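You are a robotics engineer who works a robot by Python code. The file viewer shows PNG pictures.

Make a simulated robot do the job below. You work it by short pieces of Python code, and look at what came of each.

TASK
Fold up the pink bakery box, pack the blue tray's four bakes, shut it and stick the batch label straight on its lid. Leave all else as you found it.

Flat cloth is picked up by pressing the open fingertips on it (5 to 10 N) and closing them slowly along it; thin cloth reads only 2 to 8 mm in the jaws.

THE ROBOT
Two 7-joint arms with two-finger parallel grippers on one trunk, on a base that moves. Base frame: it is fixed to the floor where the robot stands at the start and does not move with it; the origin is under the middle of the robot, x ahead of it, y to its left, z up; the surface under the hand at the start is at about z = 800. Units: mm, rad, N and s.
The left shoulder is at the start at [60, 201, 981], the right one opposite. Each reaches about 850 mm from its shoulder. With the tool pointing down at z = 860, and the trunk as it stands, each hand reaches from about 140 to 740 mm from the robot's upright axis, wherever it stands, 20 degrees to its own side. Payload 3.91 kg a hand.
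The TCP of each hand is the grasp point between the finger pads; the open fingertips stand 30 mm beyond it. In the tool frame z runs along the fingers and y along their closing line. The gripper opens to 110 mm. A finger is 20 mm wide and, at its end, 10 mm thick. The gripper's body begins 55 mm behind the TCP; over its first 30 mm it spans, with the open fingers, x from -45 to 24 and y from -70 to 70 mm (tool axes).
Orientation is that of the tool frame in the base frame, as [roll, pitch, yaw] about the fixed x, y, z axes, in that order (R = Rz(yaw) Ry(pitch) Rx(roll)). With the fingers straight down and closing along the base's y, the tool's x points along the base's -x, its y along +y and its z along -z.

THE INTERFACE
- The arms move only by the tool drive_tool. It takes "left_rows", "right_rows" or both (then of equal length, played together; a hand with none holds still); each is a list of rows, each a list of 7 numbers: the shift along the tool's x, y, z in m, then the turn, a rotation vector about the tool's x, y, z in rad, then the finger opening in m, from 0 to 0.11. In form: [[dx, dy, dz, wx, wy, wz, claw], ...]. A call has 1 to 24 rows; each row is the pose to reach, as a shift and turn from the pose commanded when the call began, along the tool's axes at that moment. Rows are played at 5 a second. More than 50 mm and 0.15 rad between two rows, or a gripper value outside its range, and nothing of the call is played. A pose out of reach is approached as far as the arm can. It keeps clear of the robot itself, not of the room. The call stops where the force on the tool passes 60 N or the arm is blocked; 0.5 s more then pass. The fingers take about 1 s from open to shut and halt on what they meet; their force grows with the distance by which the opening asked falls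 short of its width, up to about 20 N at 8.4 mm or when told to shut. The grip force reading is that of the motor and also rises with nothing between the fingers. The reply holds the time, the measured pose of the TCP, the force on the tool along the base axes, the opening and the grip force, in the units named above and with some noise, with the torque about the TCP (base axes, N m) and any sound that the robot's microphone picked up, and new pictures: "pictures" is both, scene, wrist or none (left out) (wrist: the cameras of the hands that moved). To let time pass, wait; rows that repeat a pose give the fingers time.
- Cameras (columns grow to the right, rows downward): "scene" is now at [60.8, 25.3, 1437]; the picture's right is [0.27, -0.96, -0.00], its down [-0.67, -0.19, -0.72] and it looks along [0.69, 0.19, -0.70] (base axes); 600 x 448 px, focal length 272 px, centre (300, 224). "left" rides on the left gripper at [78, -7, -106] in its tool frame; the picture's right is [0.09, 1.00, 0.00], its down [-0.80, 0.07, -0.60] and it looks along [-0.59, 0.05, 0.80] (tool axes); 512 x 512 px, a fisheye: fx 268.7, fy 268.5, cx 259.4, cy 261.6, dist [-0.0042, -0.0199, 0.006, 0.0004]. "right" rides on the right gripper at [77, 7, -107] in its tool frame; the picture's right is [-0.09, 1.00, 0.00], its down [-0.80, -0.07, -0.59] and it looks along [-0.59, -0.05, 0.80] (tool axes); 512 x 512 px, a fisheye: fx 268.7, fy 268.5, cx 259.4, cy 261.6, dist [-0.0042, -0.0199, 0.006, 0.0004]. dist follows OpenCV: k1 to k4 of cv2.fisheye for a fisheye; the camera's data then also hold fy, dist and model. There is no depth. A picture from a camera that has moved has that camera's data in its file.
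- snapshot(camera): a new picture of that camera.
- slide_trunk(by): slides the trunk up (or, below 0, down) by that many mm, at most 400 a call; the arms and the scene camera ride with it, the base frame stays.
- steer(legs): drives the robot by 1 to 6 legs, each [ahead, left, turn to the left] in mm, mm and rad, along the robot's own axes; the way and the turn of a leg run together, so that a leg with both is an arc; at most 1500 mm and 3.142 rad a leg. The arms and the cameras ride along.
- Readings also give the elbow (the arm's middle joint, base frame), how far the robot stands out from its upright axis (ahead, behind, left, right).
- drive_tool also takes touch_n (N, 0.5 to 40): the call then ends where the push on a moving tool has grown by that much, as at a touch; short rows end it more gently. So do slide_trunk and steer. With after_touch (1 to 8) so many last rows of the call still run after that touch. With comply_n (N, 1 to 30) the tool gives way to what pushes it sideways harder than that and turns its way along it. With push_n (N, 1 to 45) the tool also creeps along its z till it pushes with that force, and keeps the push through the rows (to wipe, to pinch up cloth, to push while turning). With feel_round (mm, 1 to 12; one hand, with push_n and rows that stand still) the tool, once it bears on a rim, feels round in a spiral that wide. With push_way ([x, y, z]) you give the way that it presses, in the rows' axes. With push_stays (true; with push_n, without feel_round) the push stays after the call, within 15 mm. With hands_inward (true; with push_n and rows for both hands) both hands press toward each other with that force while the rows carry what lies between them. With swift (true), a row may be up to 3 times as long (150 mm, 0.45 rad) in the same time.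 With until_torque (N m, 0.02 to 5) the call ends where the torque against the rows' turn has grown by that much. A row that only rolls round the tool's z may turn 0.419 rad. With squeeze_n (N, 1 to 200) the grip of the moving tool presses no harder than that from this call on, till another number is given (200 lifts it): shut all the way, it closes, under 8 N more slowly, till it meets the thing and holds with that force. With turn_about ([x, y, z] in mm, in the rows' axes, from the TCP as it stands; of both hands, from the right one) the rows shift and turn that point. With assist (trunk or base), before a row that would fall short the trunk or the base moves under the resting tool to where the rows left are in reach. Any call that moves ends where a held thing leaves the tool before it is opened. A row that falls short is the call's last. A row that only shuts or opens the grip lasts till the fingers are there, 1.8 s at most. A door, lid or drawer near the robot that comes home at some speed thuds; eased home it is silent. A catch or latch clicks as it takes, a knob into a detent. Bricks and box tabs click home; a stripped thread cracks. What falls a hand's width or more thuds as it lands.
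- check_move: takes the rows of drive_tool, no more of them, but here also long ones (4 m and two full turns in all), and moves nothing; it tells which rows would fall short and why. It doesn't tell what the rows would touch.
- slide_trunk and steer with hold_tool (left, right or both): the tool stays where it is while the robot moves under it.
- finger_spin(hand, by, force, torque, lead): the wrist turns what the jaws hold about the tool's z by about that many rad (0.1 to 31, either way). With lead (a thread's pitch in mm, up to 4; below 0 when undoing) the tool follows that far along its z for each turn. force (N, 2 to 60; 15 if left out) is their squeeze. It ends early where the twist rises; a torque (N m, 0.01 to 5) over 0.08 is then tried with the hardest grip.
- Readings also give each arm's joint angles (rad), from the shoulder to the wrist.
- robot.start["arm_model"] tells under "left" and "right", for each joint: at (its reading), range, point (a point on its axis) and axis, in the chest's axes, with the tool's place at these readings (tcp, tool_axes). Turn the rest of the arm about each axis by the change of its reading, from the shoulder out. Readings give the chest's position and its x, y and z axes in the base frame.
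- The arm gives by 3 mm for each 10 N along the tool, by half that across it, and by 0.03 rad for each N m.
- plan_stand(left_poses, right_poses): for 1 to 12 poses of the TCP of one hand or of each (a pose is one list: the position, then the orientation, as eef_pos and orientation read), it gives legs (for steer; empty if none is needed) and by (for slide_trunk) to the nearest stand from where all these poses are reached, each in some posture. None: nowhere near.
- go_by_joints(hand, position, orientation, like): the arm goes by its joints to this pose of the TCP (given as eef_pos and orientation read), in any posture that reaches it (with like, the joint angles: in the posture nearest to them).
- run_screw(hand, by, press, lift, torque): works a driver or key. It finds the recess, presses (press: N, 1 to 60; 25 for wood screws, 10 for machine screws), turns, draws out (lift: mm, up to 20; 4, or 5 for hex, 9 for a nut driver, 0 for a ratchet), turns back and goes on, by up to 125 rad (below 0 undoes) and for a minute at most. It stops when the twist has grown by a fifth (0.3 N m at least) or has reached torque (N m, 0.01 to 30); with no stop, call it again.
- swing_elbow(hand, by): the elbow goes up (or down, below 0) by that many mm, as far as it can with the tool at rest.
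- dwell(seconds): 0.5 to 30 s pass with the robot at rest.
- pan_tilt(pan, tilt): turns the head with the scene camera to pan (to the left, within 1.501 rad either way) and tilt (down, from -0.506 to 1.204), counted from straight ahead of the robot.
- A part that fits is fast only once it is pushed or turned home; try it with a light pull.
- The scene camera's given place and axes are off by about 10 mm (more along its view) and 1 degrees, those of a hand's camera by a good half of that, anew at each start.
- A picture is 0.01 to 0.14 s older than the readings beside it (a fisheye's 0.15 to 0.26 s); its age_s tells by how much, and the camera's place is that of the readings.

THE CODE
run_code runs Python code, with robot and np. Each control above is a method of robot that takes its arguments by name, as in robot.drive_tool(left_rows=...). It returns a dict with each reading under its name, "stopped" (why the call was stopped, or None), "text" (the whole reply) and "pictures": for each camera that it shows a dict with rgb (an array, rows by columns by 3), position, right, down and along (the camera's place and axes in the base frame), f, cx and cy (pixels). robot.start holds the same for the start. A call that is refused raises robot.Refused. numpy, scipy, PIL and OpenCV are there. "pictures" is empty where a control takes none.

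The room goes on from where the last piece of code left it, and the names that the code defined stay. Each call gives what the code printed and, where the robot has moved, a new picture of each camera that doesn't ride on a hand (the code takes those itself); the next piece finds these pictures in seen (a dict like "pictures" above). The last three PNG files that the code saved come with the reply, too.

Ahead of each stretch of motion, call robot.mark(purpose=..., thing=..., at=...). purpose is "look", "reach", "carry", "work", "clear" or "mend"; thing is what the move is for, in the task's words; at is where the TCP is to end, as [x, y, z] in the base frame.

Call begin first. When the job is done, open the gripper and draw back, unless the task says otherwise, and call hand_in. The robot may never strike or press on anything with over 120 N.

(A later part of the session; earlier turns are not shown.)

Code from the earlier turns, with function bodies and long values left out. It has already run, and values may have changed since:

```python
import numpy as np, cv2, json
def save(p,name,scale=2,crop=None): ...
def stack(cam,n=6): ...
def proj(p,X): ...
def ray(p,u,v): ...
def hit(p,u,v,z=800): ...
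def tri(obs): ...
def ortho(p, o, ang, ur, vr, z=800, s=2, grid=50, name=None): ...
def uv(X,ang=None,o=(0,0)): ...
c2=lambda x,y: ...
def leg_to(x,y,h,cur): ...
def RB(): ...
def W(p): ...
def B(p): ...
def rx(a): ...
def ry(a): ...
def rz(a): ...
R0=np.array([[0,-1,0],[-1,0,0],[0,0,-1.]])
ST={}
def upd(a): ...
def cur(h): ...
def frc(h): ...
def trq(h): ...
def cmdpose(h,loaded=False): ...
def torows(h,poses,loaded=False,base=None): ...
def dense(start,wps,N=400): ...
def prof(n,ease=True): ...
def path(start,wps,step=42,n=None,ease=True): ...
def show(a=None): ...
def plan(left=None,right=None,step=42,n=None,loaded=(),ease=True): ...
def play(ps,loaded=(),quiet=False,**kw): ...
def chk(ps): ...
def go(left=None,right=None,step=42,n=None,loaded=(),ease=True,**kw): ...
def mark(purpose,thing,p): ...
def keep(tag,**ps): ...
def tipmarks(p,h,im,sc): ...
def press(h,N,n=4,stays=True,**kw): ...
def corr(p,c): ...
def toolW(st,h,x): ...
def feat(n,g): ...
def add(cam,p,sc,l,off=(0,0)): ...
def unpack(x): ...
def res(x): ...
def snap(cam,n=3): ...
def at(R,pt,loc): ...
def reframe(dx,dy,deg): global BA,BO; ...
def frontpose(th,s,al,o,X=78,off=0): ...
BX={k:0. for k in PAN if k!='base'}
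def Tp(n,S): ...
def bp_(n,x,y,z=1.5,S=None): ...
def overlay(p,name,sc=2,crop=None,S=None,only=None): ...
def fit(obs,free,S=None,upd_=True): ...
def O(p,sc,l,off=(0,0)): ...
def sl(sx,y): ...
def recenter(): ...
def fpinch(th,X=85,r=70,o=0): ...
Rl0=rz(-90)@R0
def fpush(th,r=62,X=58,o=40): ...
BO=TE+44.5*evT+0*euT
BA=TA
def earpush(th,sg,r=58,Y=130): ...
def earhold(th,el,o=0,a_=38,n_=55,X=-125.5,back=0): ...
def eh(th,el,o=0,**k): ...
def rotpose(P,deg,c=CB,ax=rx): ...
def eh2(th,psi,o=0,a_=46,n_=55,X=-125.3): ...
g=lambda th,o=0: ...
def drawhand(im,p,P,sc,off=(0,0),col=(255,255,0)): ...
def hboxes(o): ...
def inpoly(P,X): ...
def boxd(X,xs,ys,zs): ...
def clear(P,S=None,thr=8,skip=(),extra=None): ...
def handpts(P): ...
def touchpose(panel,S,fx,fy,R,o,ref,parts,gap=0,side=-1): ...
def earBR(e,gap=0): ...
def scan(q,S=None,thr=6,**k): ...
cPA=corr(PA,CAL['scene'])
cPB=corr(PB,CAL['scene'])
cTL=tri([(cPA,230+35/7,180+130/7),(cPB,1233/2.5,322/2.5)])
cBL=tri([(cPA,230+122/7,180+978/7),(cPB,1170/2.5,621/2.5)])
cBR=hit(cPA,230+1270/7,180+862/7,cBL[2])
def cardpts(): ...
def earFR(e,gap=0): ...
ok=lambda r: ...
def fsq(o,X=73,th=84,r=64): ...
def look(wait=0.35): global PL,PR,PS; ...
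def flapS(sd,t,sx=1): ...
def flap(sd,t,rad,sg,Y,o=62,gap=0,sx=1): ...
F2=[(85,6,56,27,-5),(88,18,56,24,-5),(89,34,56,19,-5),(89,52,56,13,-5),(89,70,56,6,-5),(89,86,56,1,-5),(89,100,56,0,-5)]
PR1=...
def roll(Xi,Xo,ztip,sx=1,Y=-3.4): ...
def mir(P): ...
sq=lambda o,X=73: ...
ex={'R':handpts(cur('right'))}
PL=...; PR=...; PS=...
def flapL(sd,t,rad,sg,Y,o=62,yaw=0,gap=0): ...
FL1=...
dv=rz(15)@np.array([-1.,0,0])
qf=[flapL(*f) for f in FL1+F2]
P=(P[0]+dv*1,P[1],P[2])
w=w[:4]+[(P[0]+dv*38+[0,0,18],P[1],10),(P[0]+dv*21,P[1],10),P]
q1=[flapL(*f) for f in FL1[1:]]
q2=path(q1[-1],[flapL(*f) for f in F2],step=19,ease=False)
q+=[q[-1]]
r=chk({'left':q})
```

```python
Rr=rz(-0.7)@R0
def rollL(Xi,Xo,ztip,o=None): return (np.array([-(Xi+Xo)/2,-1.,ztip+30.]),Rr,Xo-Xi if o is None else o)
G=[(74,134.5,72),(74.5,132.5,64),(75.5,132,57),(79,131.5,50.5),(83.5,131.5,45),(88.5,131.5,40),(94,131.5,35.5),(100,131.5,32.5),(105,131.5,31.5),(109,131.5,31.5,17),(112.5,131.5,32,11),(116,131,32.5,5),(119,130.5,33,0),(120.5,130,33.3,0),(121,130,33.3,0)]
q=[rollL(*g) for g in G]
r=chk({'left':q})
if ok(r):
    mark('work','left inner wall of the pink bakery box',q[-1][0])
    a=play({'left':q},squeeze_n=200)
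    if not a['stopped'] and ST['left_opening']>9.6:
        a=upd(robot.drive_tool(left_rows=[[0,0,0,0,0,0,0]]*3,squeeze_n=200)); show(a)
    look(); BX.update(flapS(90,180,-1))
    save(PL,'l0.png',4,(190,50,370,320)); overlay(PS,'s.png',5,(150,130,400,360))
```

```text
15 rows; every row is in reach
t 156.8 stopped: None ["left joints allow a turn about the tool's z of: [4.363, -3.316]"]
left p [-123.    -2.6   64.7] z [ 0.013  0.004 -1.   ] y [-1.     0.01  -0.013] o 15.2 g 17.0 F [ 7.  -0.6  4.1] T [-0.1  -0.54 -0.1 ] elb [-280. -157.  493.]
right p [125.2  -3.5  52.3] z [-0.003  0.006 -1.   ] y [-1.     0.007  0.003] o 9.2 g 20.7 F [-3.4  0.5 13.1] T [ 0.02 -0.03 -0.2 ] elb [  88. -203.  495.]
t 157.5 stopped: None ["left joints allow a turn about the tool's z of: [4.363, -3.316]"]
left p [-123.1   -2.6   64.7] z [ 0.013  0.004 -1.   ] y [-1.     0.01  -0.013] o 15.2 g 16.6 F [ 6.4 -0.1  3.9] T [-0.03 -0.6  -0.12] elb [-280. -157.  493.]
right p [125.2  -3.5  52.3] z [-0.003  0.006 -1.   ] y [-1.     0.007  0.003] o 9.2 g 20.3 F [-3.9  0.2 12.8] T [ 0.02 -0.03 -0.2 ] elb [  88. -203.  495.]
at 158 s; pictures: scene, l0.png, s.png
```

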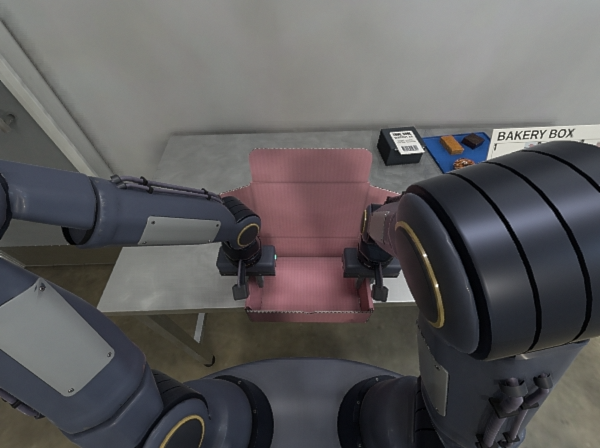

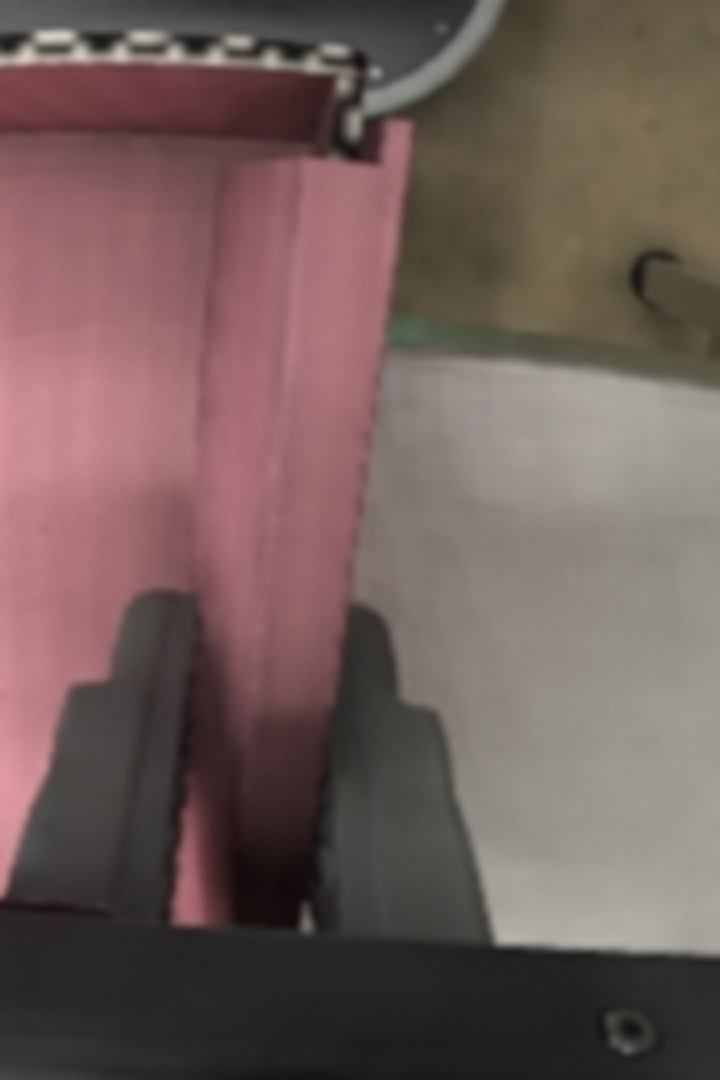

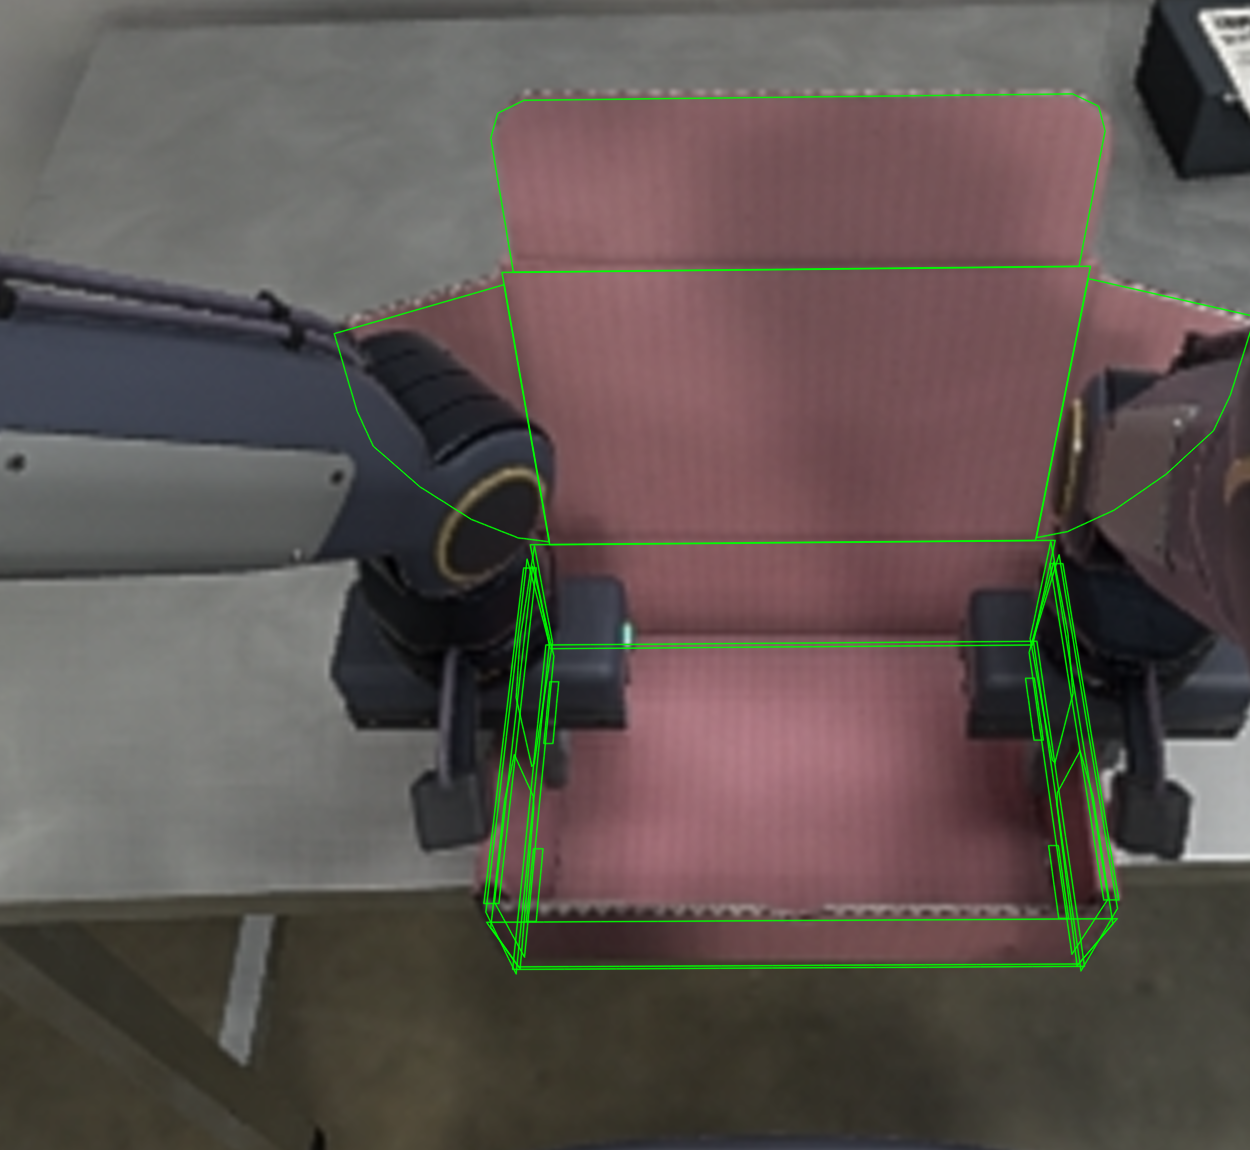

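```python
rows=[[0,d/1000,-d/1000,0,0,0,0] for d in (.7,1.4,2,2,2,2)]
mark('work','left inner wall of the pink bakery box',(-125.5,-2,65.5))
a=upd(robot.drive_tool(left_rows=rows,squeeze_n=200)); show(a)
look(); save(PL,'l0.png',4,(190,50,370,320))
```

```text
t 159.1 stopped: None ["left joints allow a turn about the tool's z of: [4.363, -3.316]"]
left p [-126.    -4.2   63.9] z [ 0.002  0.002 -1.   ] y [-1.     0.012 -0.002] o 8.7 g 20.6 F [ 5.5 -0.6 -1.4] T [ 0.01 -0.05 -0.05] elb [-276. -160.  492.]
right p [124.6  -3.4  52.3] z [-0.003  0.006 -1.   ] y [-1.     0.005  0.003] o 9.2 g 20.2 F [-3.9  0.7 12.9] T [-0.07 -0.01 -0.16] elb [  92. -203.  496.]
at 159 s; pictures: scene, l0.png
```

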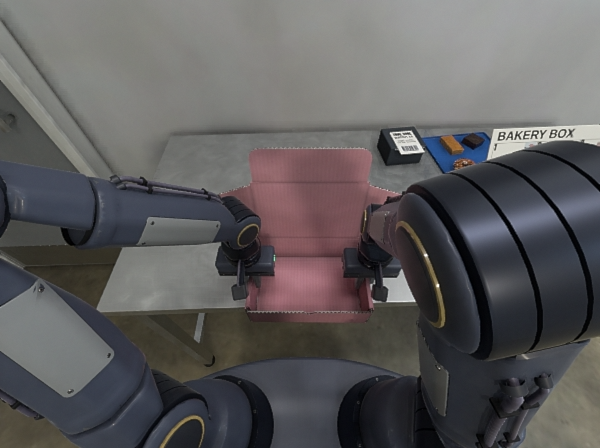

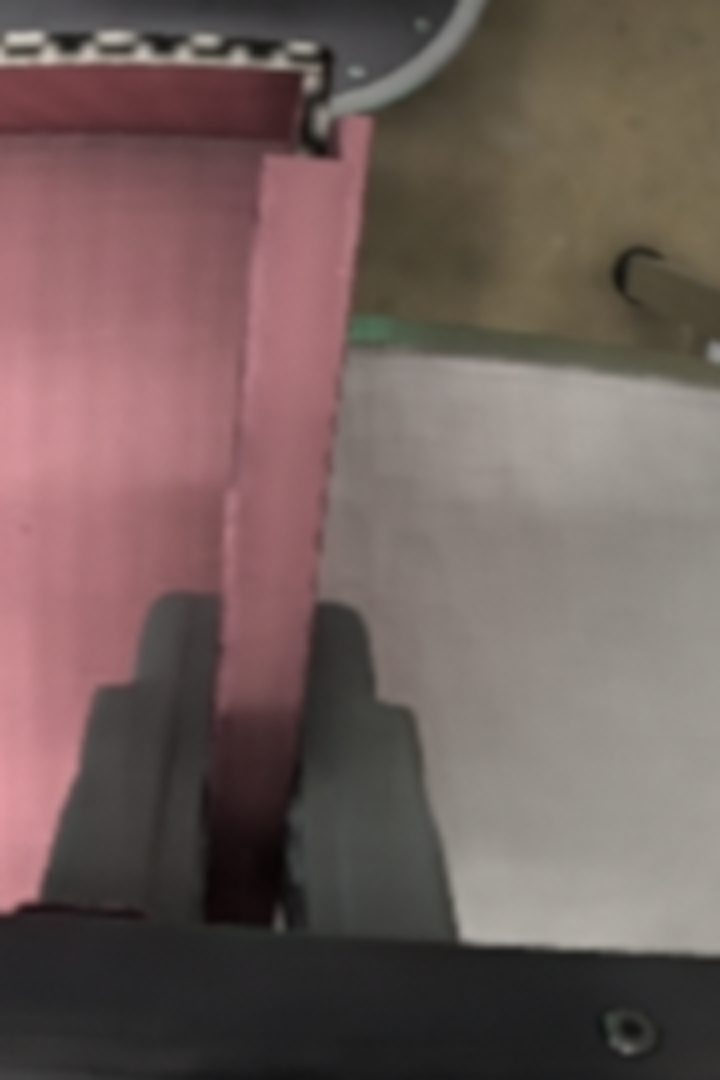

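```python
rows=[[0,-0.0007,0,0,0,0,0]]*6
mark('work','left inner wall of the pink bakery box',(-125.5,-4,55))
a=upd(robot.drive_tool(left_rows=rows,squeeze_n=11,push_n=24)); show(a)
look(); save(PL,'l0.png',4,(190,50,370,320)); overlay(PS,'s.png',5,(150,130,400,360)); overlay(PR,'r.png',2)
```

```text
t 160.7 stopped: None ["left joints allow a turn about the tool's z of: [4.363, -3.491]", 'heard: click, click']
left p [-126.1   -2.8   62.4] z [ 0.002  0.004 -1.   ] y [-1.     0.012 -0.002] o 9.1 g 10.9 F [ 3.2 -1.5 20.7] T [-0.04  0.04  0.  ] elb [-276. -159.  490.]
right p [123.7  -1.3  52.9] z [-0.003  0.006 -1.   ] y [-1.     0.007  0.003] o 9.2 g 19.8 F [-3.9  1.5 14.5] T [ 0.02 -0.05 -0.17] elb [  90. -202.  498.]
at 161 s; pictures: scene, l0.png, s.png, r.png
```

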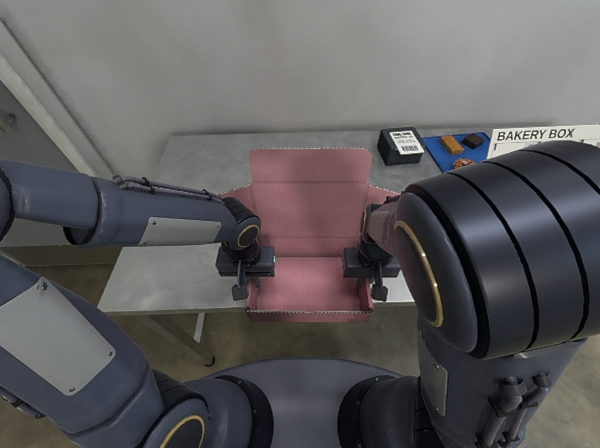

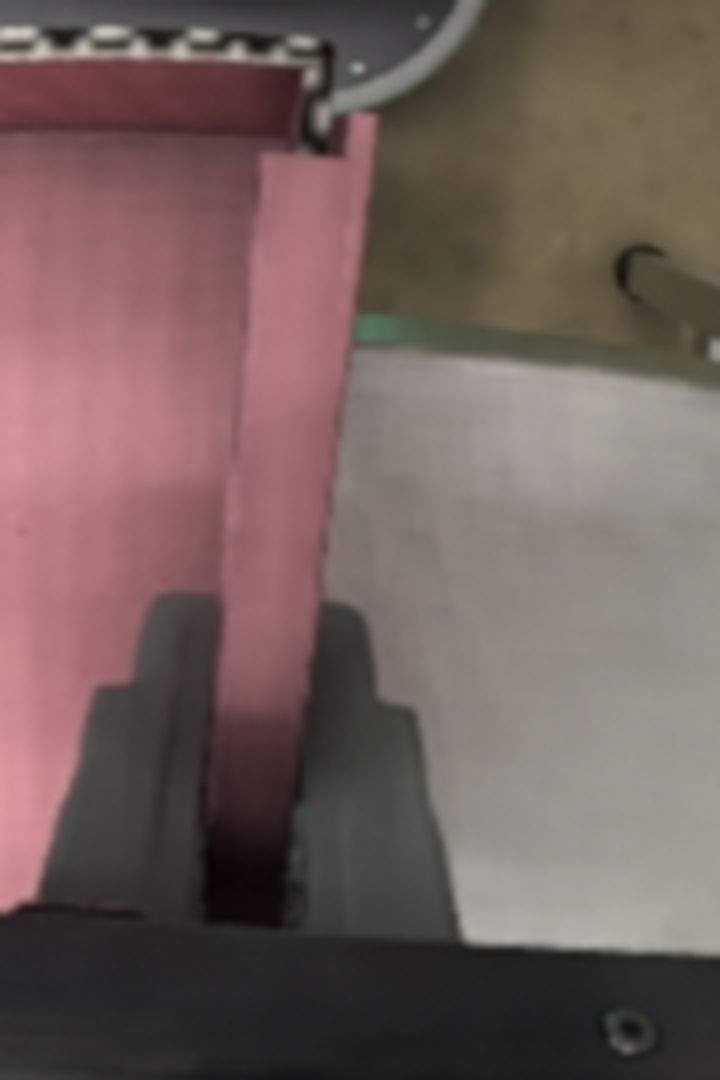

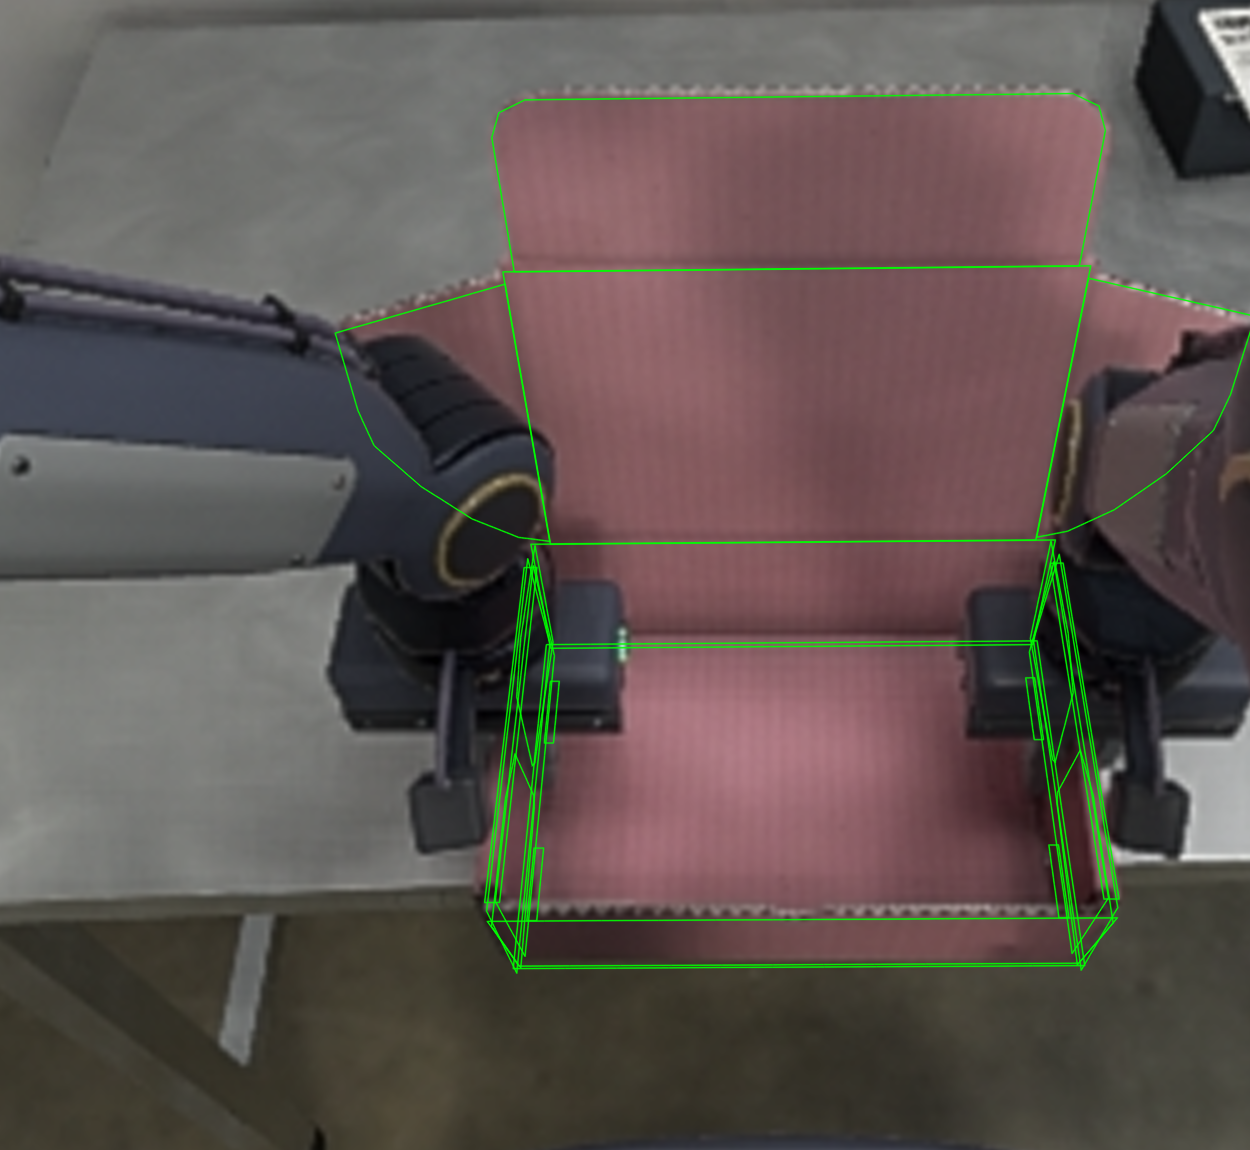

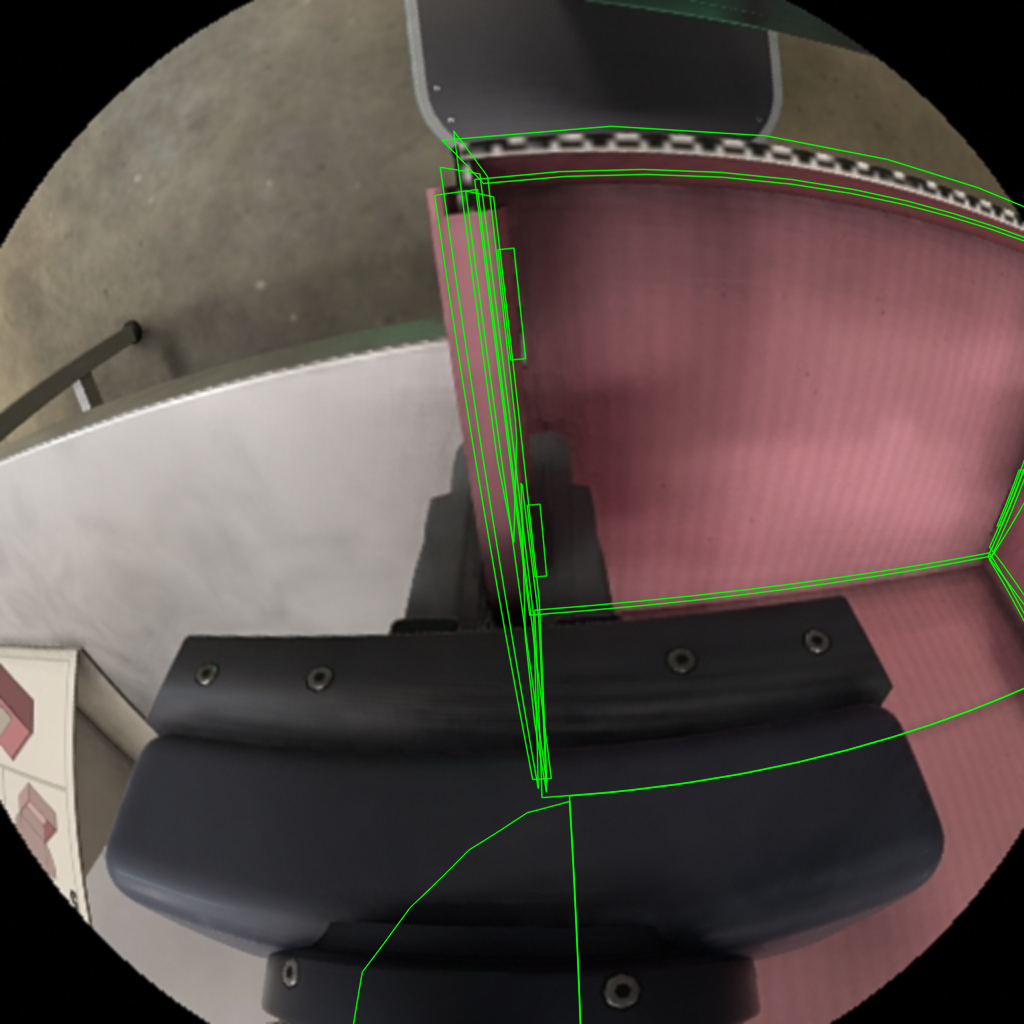

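```python
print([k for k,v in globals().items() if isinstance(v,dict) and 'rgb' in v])
for k in ('PB','cPB'):
    v=globals()[k]; print(k,B(v['position']).round(),np.round(v['along'],2),v['rgb'].shape)
PS=snap('scene',6)
save(PS,'s0.png',8,(365,110,525,210))
save(cPB,'pb.png',2)
ortho(PS,BO,BA,(200,800),(200,680),z=815,s=2,name='o.png')
print(B(PS['position']))
```

```text
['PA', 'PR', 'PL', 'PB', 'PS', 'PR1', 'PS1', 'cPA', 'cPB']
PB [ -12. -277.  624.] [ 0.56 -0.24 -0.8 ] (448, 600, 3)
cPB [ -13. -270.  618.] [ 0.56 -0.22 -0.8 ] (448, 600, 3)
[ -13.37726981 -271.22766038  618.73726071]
at 161 s; pictures: s0.png, pb.png, o.png
```

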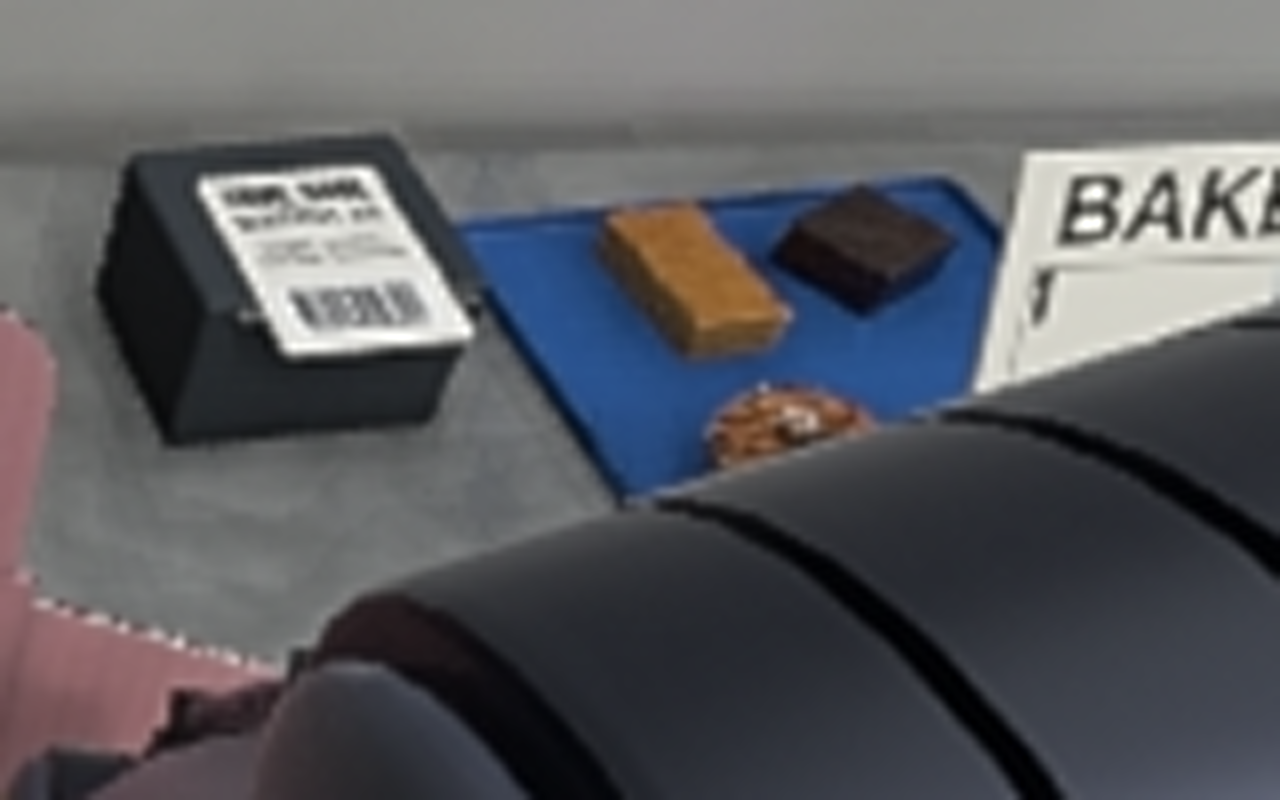

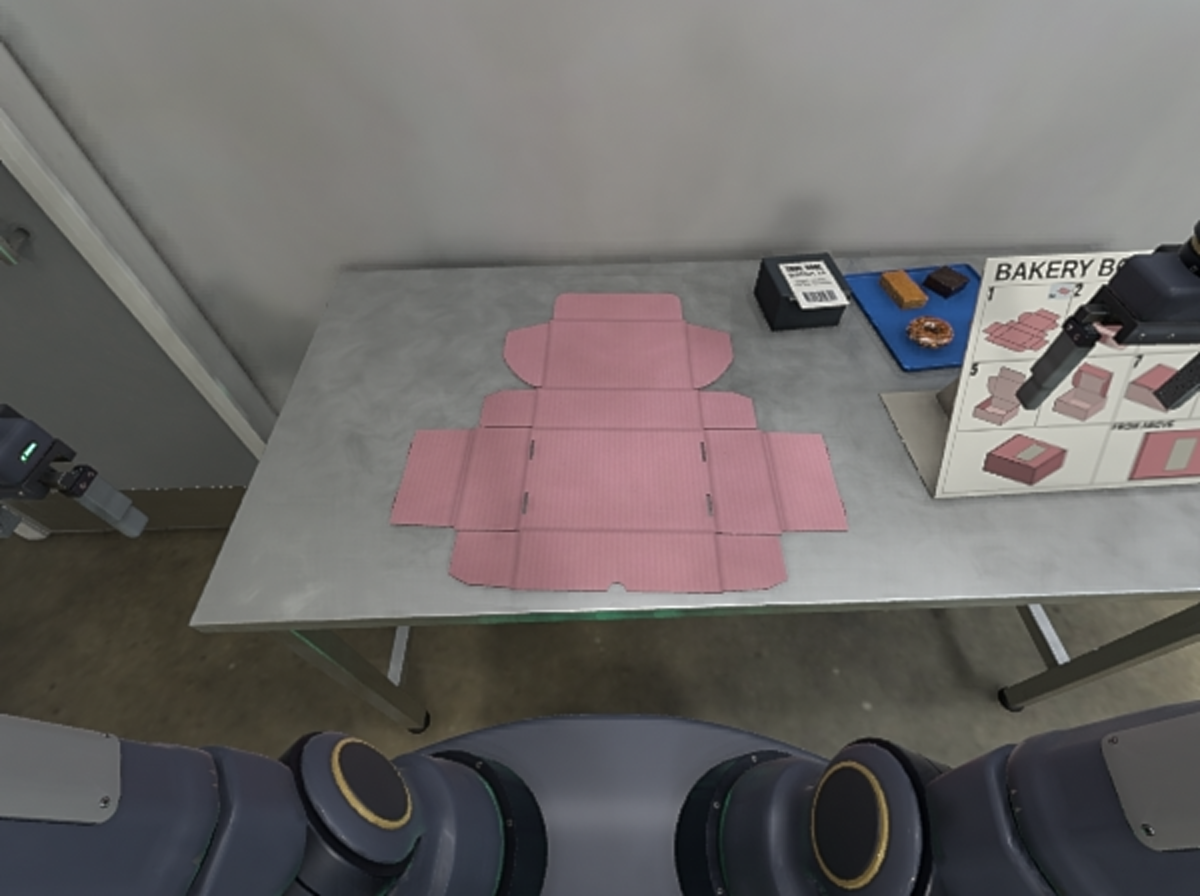

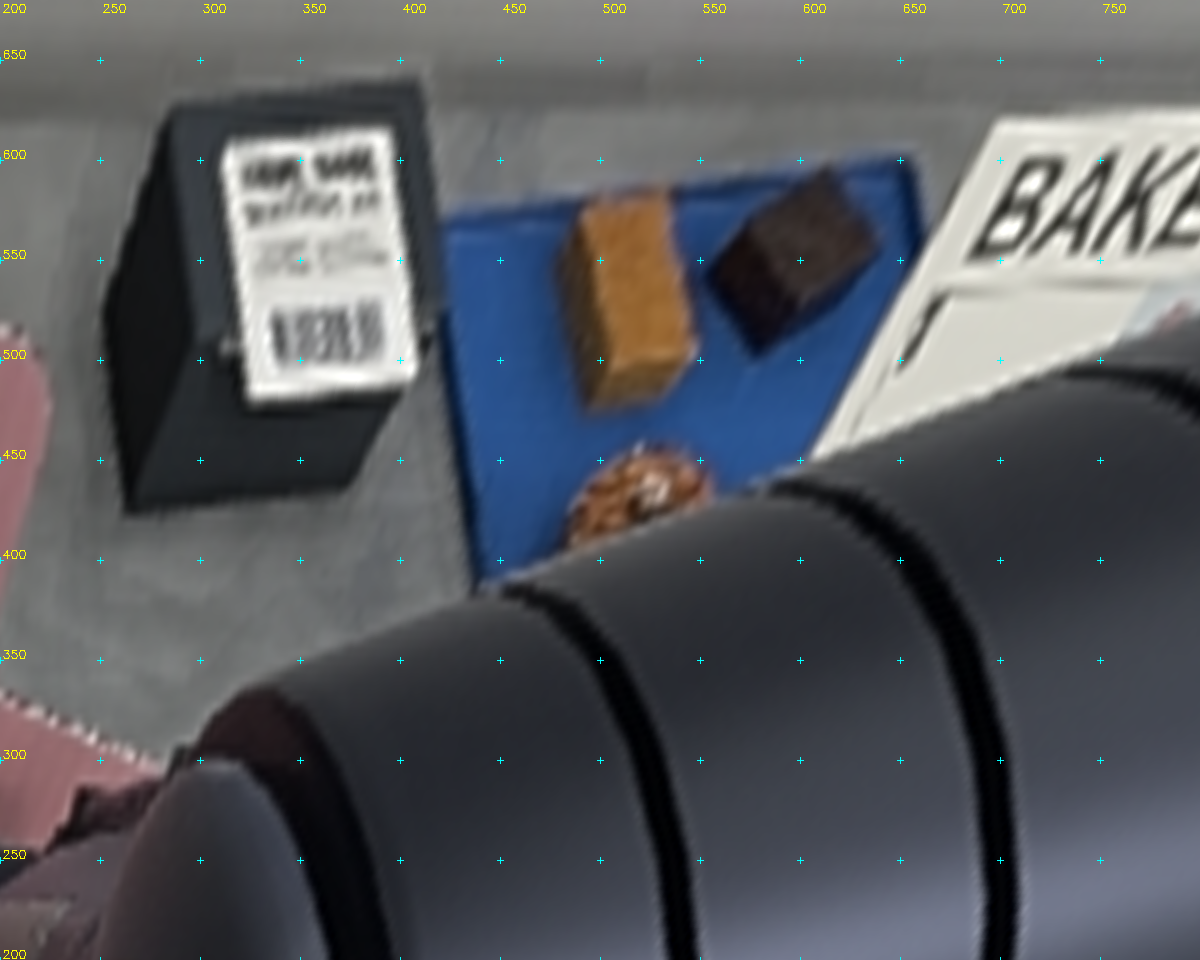

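```python
save(cPA,'pa.png',2)
print(B(cPA['position']).round())
ortho(cPB,BO,BA,(200,800),(200,680),z=815,s=2,name='o.png')
print({k:(v if not isinstance(v,dict) else '...') for k,v in robot.start.items() if k not in('pictures',)}.keys())
print(robot.start['text'])
print(robot.start['arm_model']['right'])
print(ST.keys())
```

```text
[ 543. -227.  635.]
dict_keys(['stopped', 'text', 'time', 'left_eef_pos', 'left_orientation', 'left_ft_force', 'left_torque', 'left_opening', 'left_grasp_force', 'left_joint angles', 'left_elbow', 'right_eef_pos', 'right_orientation', 'right_ft_force', 'right_torque', 'right_opening', 'right_grasp_force', 'right_joint angles', 'right_elbow', 'trunk travel left (down, up)', 'robot x, y, heading', 'stands out', 'chest position', 'chest axes', 'head pan, tilt', 'arm_model'])
time: 0.0
left_eef_pos: [304.4, 499.7, 1005.4]
left_orientation: [3.141, -0.003, 3.141]
left_ft_force: [0.1, 0.0, 0.2]
left_torque: [-0.01, -0.04, 0.0]
left_opening: 110.0
left_grasp_force: 0.1
left_joint angles: [0.723, 0.012, 0.033, 1.621, -0.279, 1.292, -0.642]
left_elbow: [60.1, 322.6, 1298.2]
right_eef_pos: [376.1, -422.0, 1093.8]
right_orientation: [-3.141, -0.002, 3.141]
right_ft_force: [0.1, -0.5, -0.2]
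right_torque: [0.03, 0.02, 0.03]
right_opening: 109.8
right_grasp_force: 0.0
right_joint angles: [0.284, 0.059, -0.023, 1.391, -0.332, 1.581, -0.33]
right_elbow: [79.1, -322.6, 1296.7]
trunk travel left (down, up): [-425.0, 165.0]
robot x, y, heading: [0.5, -2.4, 0.0]
stands out: [423.0, 287.0, 569.0, 493.0]
chest position: [0.3, -0.0, 979.1]
chest axes: [[1.0, 0.0, -0.001], [0.0, 1.0, -0.0001], [0.001, 0.0001, 1.0]]
head pan, tilt: [0.274, 0.771]
{'at': [0.28449, 0.05917, -0.02234, 1.39085, -0.33196, 1.58144, -0.32917], 'range': [[-2.25147, 2.25147], [-1.46608, 2.05949], [-2.56563, 2.56563], [0.03491, 2.6529], [-2.86234, 2.86234], [-2.00713, 2.00713], [-3.00197, 3.00197]], 'point': [[59.1, -146.3, -150.9], [59.0, -201.5, 0.3], [64.6, -237.8, 94.8], [77.8, -322.5, 315.3], [172.3, -354.8, 316.4], [373.1, -423.3, 318.9], [373.2, -423.2, 248.9]], 'axis': [[0.001, 0.343, -0.9393], [0.2804, 0.9016, 0.3295], [0.0557, -0.358, 0.9321], [0.3017, 0.8959, 0.3261], [0.9464, -0.3228, 0.0114], [0.3229, 0.9465, 0.0003], [0.0008, 0.0, -1.0]], 'slides': [False, False, False, False, False, False, False], 'tcp': [373.3, -423.2, 113.9], 'tool_axes': [[-1.0, -0.0004, -0.0008], [-0.0004, 1.0, 0.0], [0.0008, 0.0, -1.0]]}
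dict_keys(['stopped', 'time', 'left_eef_pos', 'left_orientation', 'left_ft_force', 'left_torque', 'left_opening', 'left_grasp_force', 'left_joint angles', 'left_elbow', 'right_eef_pos', 'right_orientation', 'right_ft_force', 'right_torque', 'right_opening', 'right_grasp_force', 'right_joint angles', 'right_elbow', 'trunk travel left (down, up)', 'robot x, y, heading', 'stands out', 'chest position', 'chest axes', 'head pan, tilt', "left joints allow a turn about the tool's z of", "right joints allow a turn about the tool's z of", 'left_mean force', 'left_still pressing with', 'right_mean force', 'stopped in row 11 (right hand)', 'right_still pressing with', 'stopped in row 7 (left hand)', 'stopped in row 2 (right hand)', 'stopped in row 7 (right hand)', 'heard'])
at 161 s; pictures: pa.png, o.png
```

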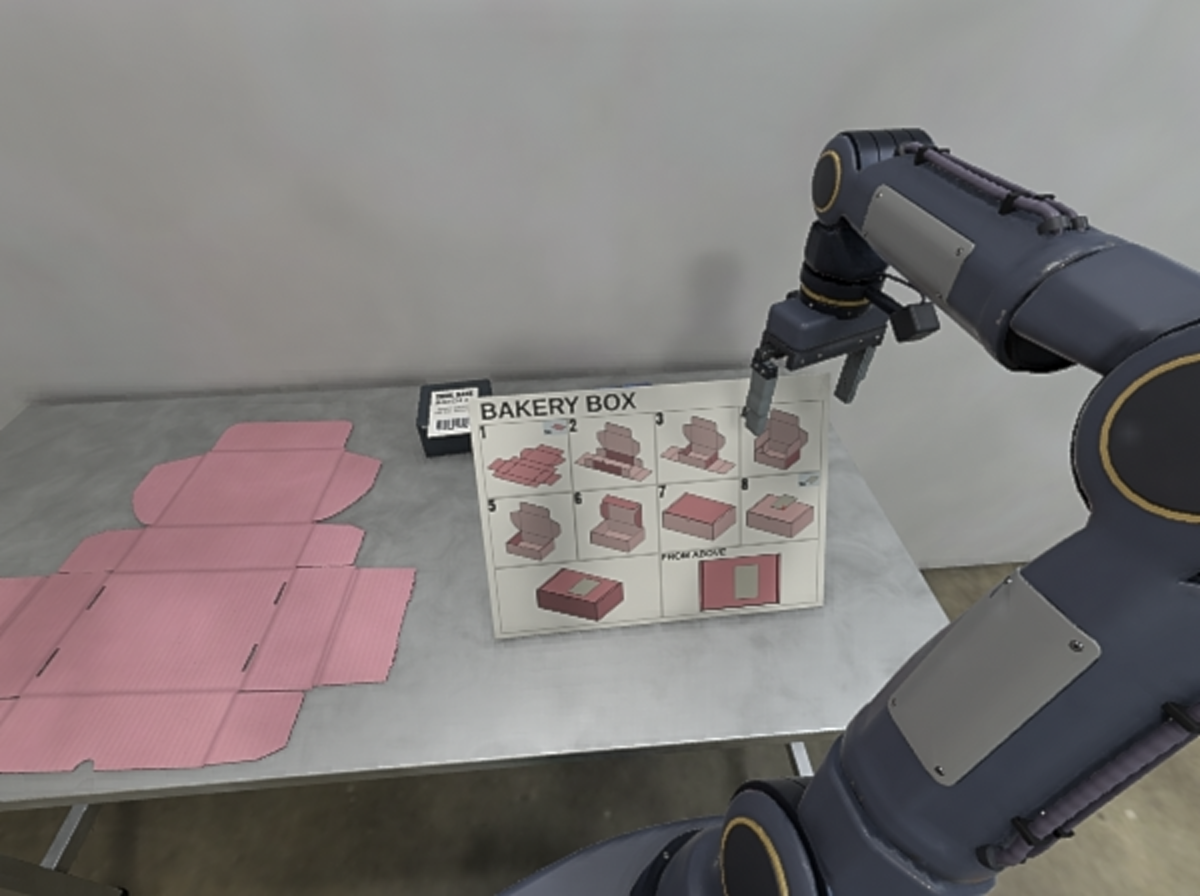

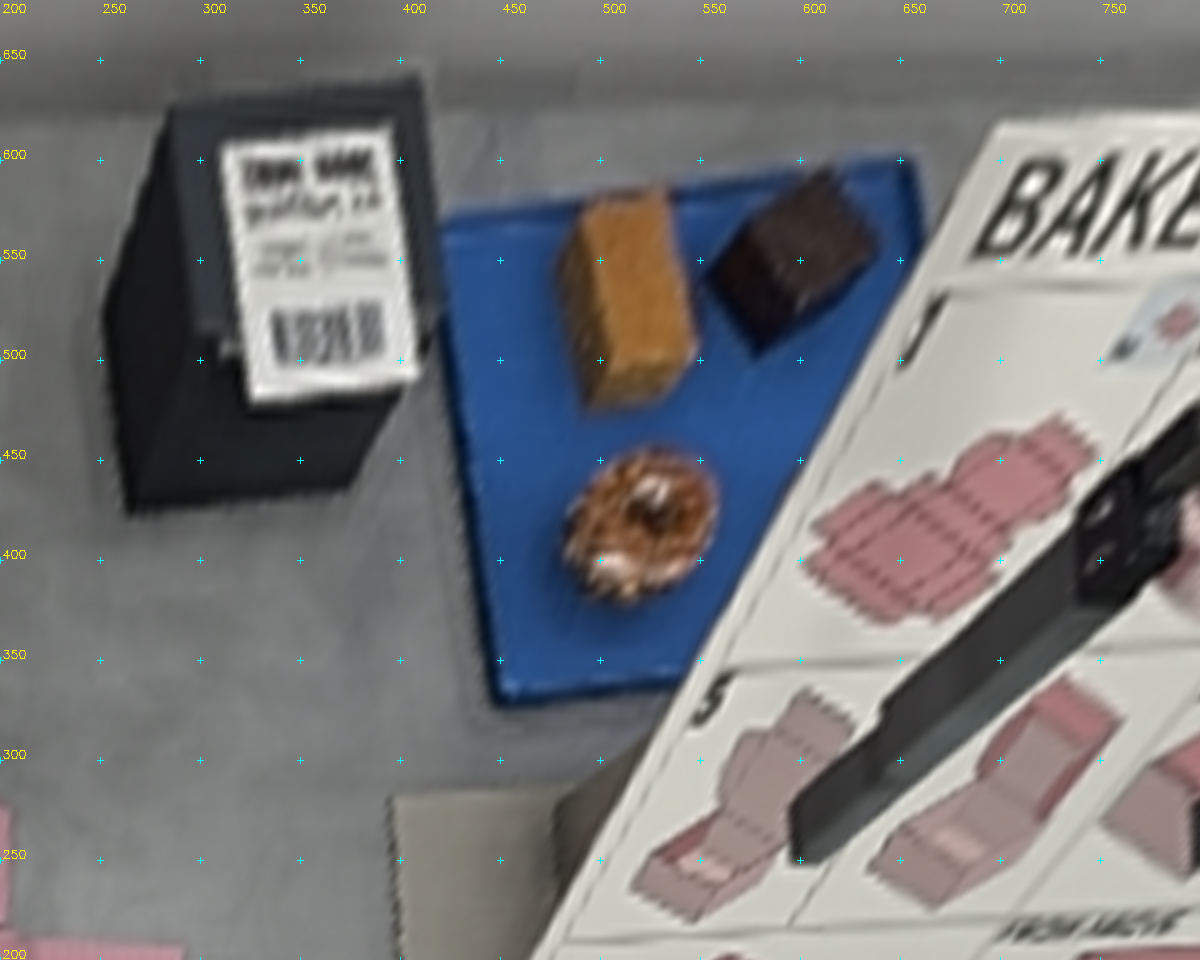

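```python
look()
def brt(p,g=2.2):
    return (255*(p['rgb']/255.)**(1/g)).astype(np.uint8)
save(brt(PL),'l.png',3,(60,0,460,130)); save(brt(PR),'r.png',3,(100,0,500,130)); save(brt(PS),'s.png',2,(0,300,600,448))
print(B(PL['position']).round(),B(PR['position']).round(),B(np.r_[ST['robot x, y, heading'][:2],800]),B(ST['chest position']))
print(B(cBL),B(cBR),B(cTL))
```

```text
[-127.  -76.  173.] [115. -81. 158.] [ -11.7452597  -333.38842197    0.        ] [ -12.26384979 -332.4131967   181.5       ]
[420.18072524 108.02832017   3.70952708] [838.26583202 131.10431872   3.70952708] [413.93962553 265.65204367 256.91809498]
at 161 s; pictures: l.png, r.png, s.png
```

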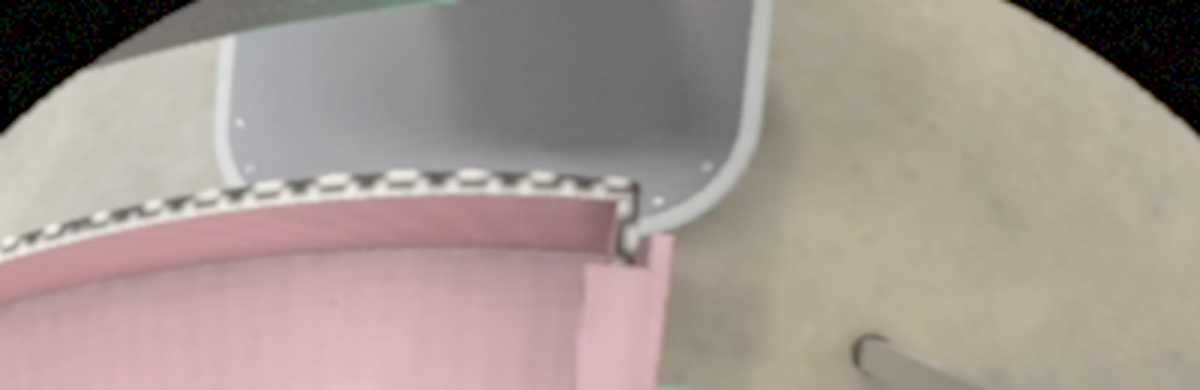

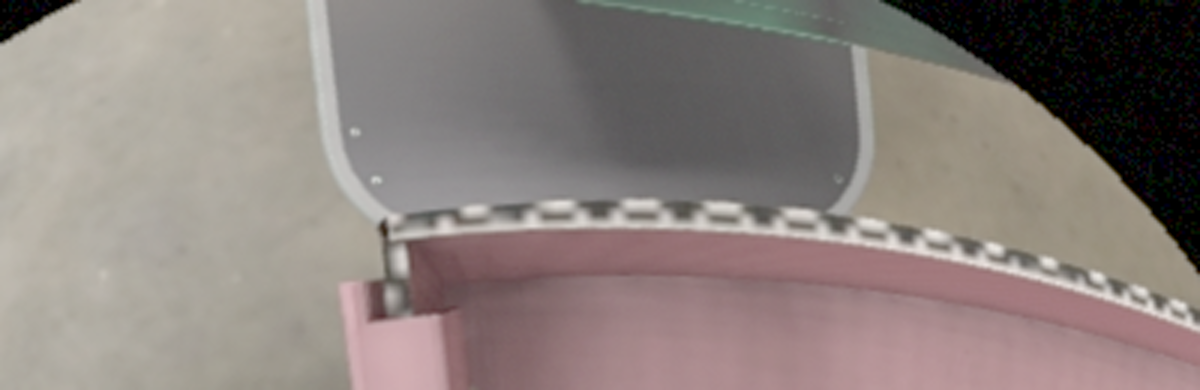

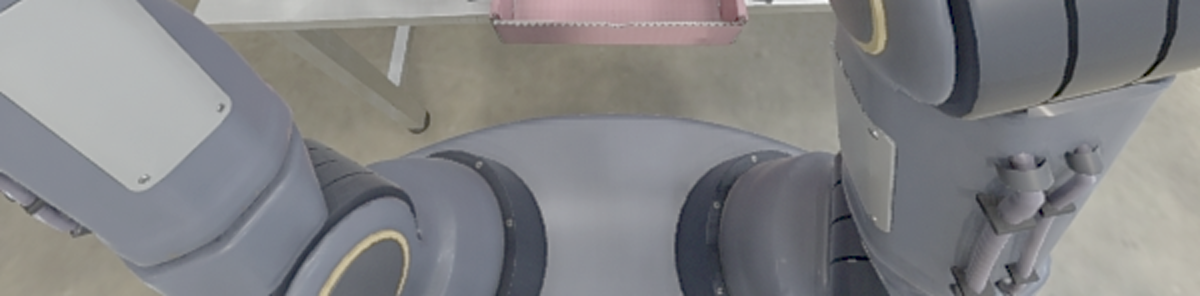

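```python
def line(p,u,v,zs): return [B(hit(p,u,v,800+z)).round() for z in zs]
print('scene',line(PS,300,358,(100,50,0,-50,-100,-150)))
print('L',line(PL,60+340/3,15/3,(0,-50,-100,-150,-200)))
print('R',line(PR,100+800/3,38/3,(0,-50,-100,-150,-200)))
print('R',line(PR,100+600/3,5/3,(0,-50,-100,-150,-200)))
# base plate corners
for z in (-480,-550,-600): print(z,line(PL,60+760/3,100/3,(z,)),line(PL,60+650/3,232/3,(z,)),line(PR,100+325/3,100/3,(z,)),line(PR,100+390/3,222/3,(z,)),line(PL,60+218/3,100/3,(z,)),line(PR,100+872/3,130/3,(z,)))
save(brt(PR1,1.5),'r1.png',2)
# card top-left corner from three scene pictures
print(B(tri([(cPA,470/2,396/2),(cPB,986/2,258/2)])), B(tri([(cPA,496/2,638/2),(cPB,936/2,497/2)])))
```

```text
scene [array([ -20., -172.,  100.]), array([ -21., -162.,   50.]), array([ -21., -152.,    0.]), array([ -22., -143.,  -50.]), array([ -23., -133., -100.]), array([ -23., -123., -150.])]
L [array([ -69., -136.,    0.]), array([ -52., -153.,  -50.]), array([ -36., -171., -100.]), array([ -19., -188., -150.]), array([  -3., -206., -200.])]
R [array([  49., -132.,    0.]), array([  28., -148.,  -50.]), array([   7., -165., -100.]), array([ -14., -181., -150.]), array([ -35., -197., -200.])]
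R [array([  87., -136.,    0.]), array([  78., -154.,  -50.]), array([  70., -171., -100.]), array([  61., -189., -150.]), array([  52., -206., -200.])]
-480 [array([-234., -232., -480.])] [array([-161., -107., -480.])] [array([ 211., -240., -480.])] [array([ 174., -129., -480.])] [array([ 190., -239., -480.])] [array([-209., -212., -480.])]
-550 [array([-245., -249., -550.])] [array([-165., -110., -550.])] [array([ 221., -258., -550.])] [array([ 181., -134., -550.])] [array([ 224., -257., -550.])] [array([-244., -226., -550.])]
-600 [array([-253., -261., -600.])] [array([-167., -112., -600.])] [array([ 228., -270., -600.])] [array([ 186., -138., -600.])] [array([ 249., -269., -600.])] [array([-270., -236., -600.])]
[413.94062132 266.41563435 256.90107243] [421.29620838 109.62158595   2.28042609]
at 161 s; pictures: r1.png
```

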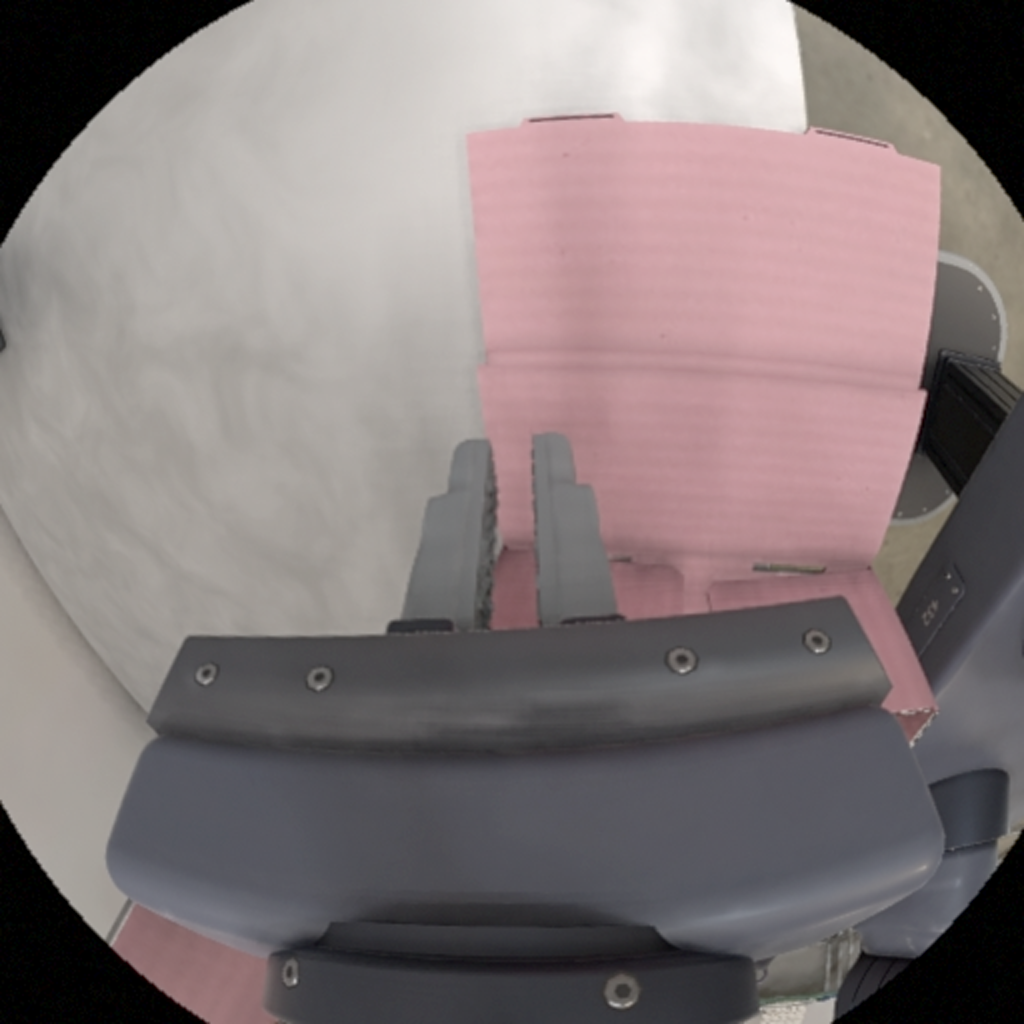

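```python
save(brt(PR1,2.2),'r1.png',8,(430,110,512,370))
print(B(PR1['position']).round())
for u,v in((940,352),(920,445),(1000,362),(960,495),(897,608),(1022,400)): print(u,v,line(PR1,u/2,v/2,(-550,-300,-150,-100,-70,-30)))
```

```text
[273.  25. 180.]
940 352 [array([  78., -430., -550.]), array([ 145., -274., -300.]), array([ 185., -181., -150.]), array([ 198., -150., -100.]), array([ 206., -131.,  -70.]), array([ 217., -106.,  -30.])]
920 445 [array([ -80., -432., -550.]), array([  41., -276., -300.]), array([ 113., -182., -150.]), array([ 138., -151., -100.]), array([ 152., -132.,  -70.]), array([ 171., -107.,  -30.])]
1000 362 [array([  82., -557., -550.]), array([ 148., -358., -300.]), array([ 187., -238., -150.]), array([ 200., -198., -100.]), array([ 208., -175.,  -70.]), array([ 218., -143.,  -30.])]
960 495 [array([-166., -552., -550.]), array([ -16., -354., -300.]), array([  75., -236., -150.]), array([ 105., -196., -100.]), array([ 123., -173.,  -70.]), array([ 147., -141.,  -30.])]
897 608 [array([-437., -513., -550.]), array([-194., -329., -300.]), array([ -48., -218., -150.]), array([   1., -181., -100.]), array([  30., -159.,  -70.]), array([  69., -130.,  -30.])]
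1022 400 [array([  27., -629., -550.]), array([ 111., -405., -300.]), array([ 162., -271., -150.]), array([ 179., -226., -100.]), array([ 189., -199.,  -70.]), array([ 202., -164.,  -30.])]
at 161 s; pictures: none, as the robot has not moved
```

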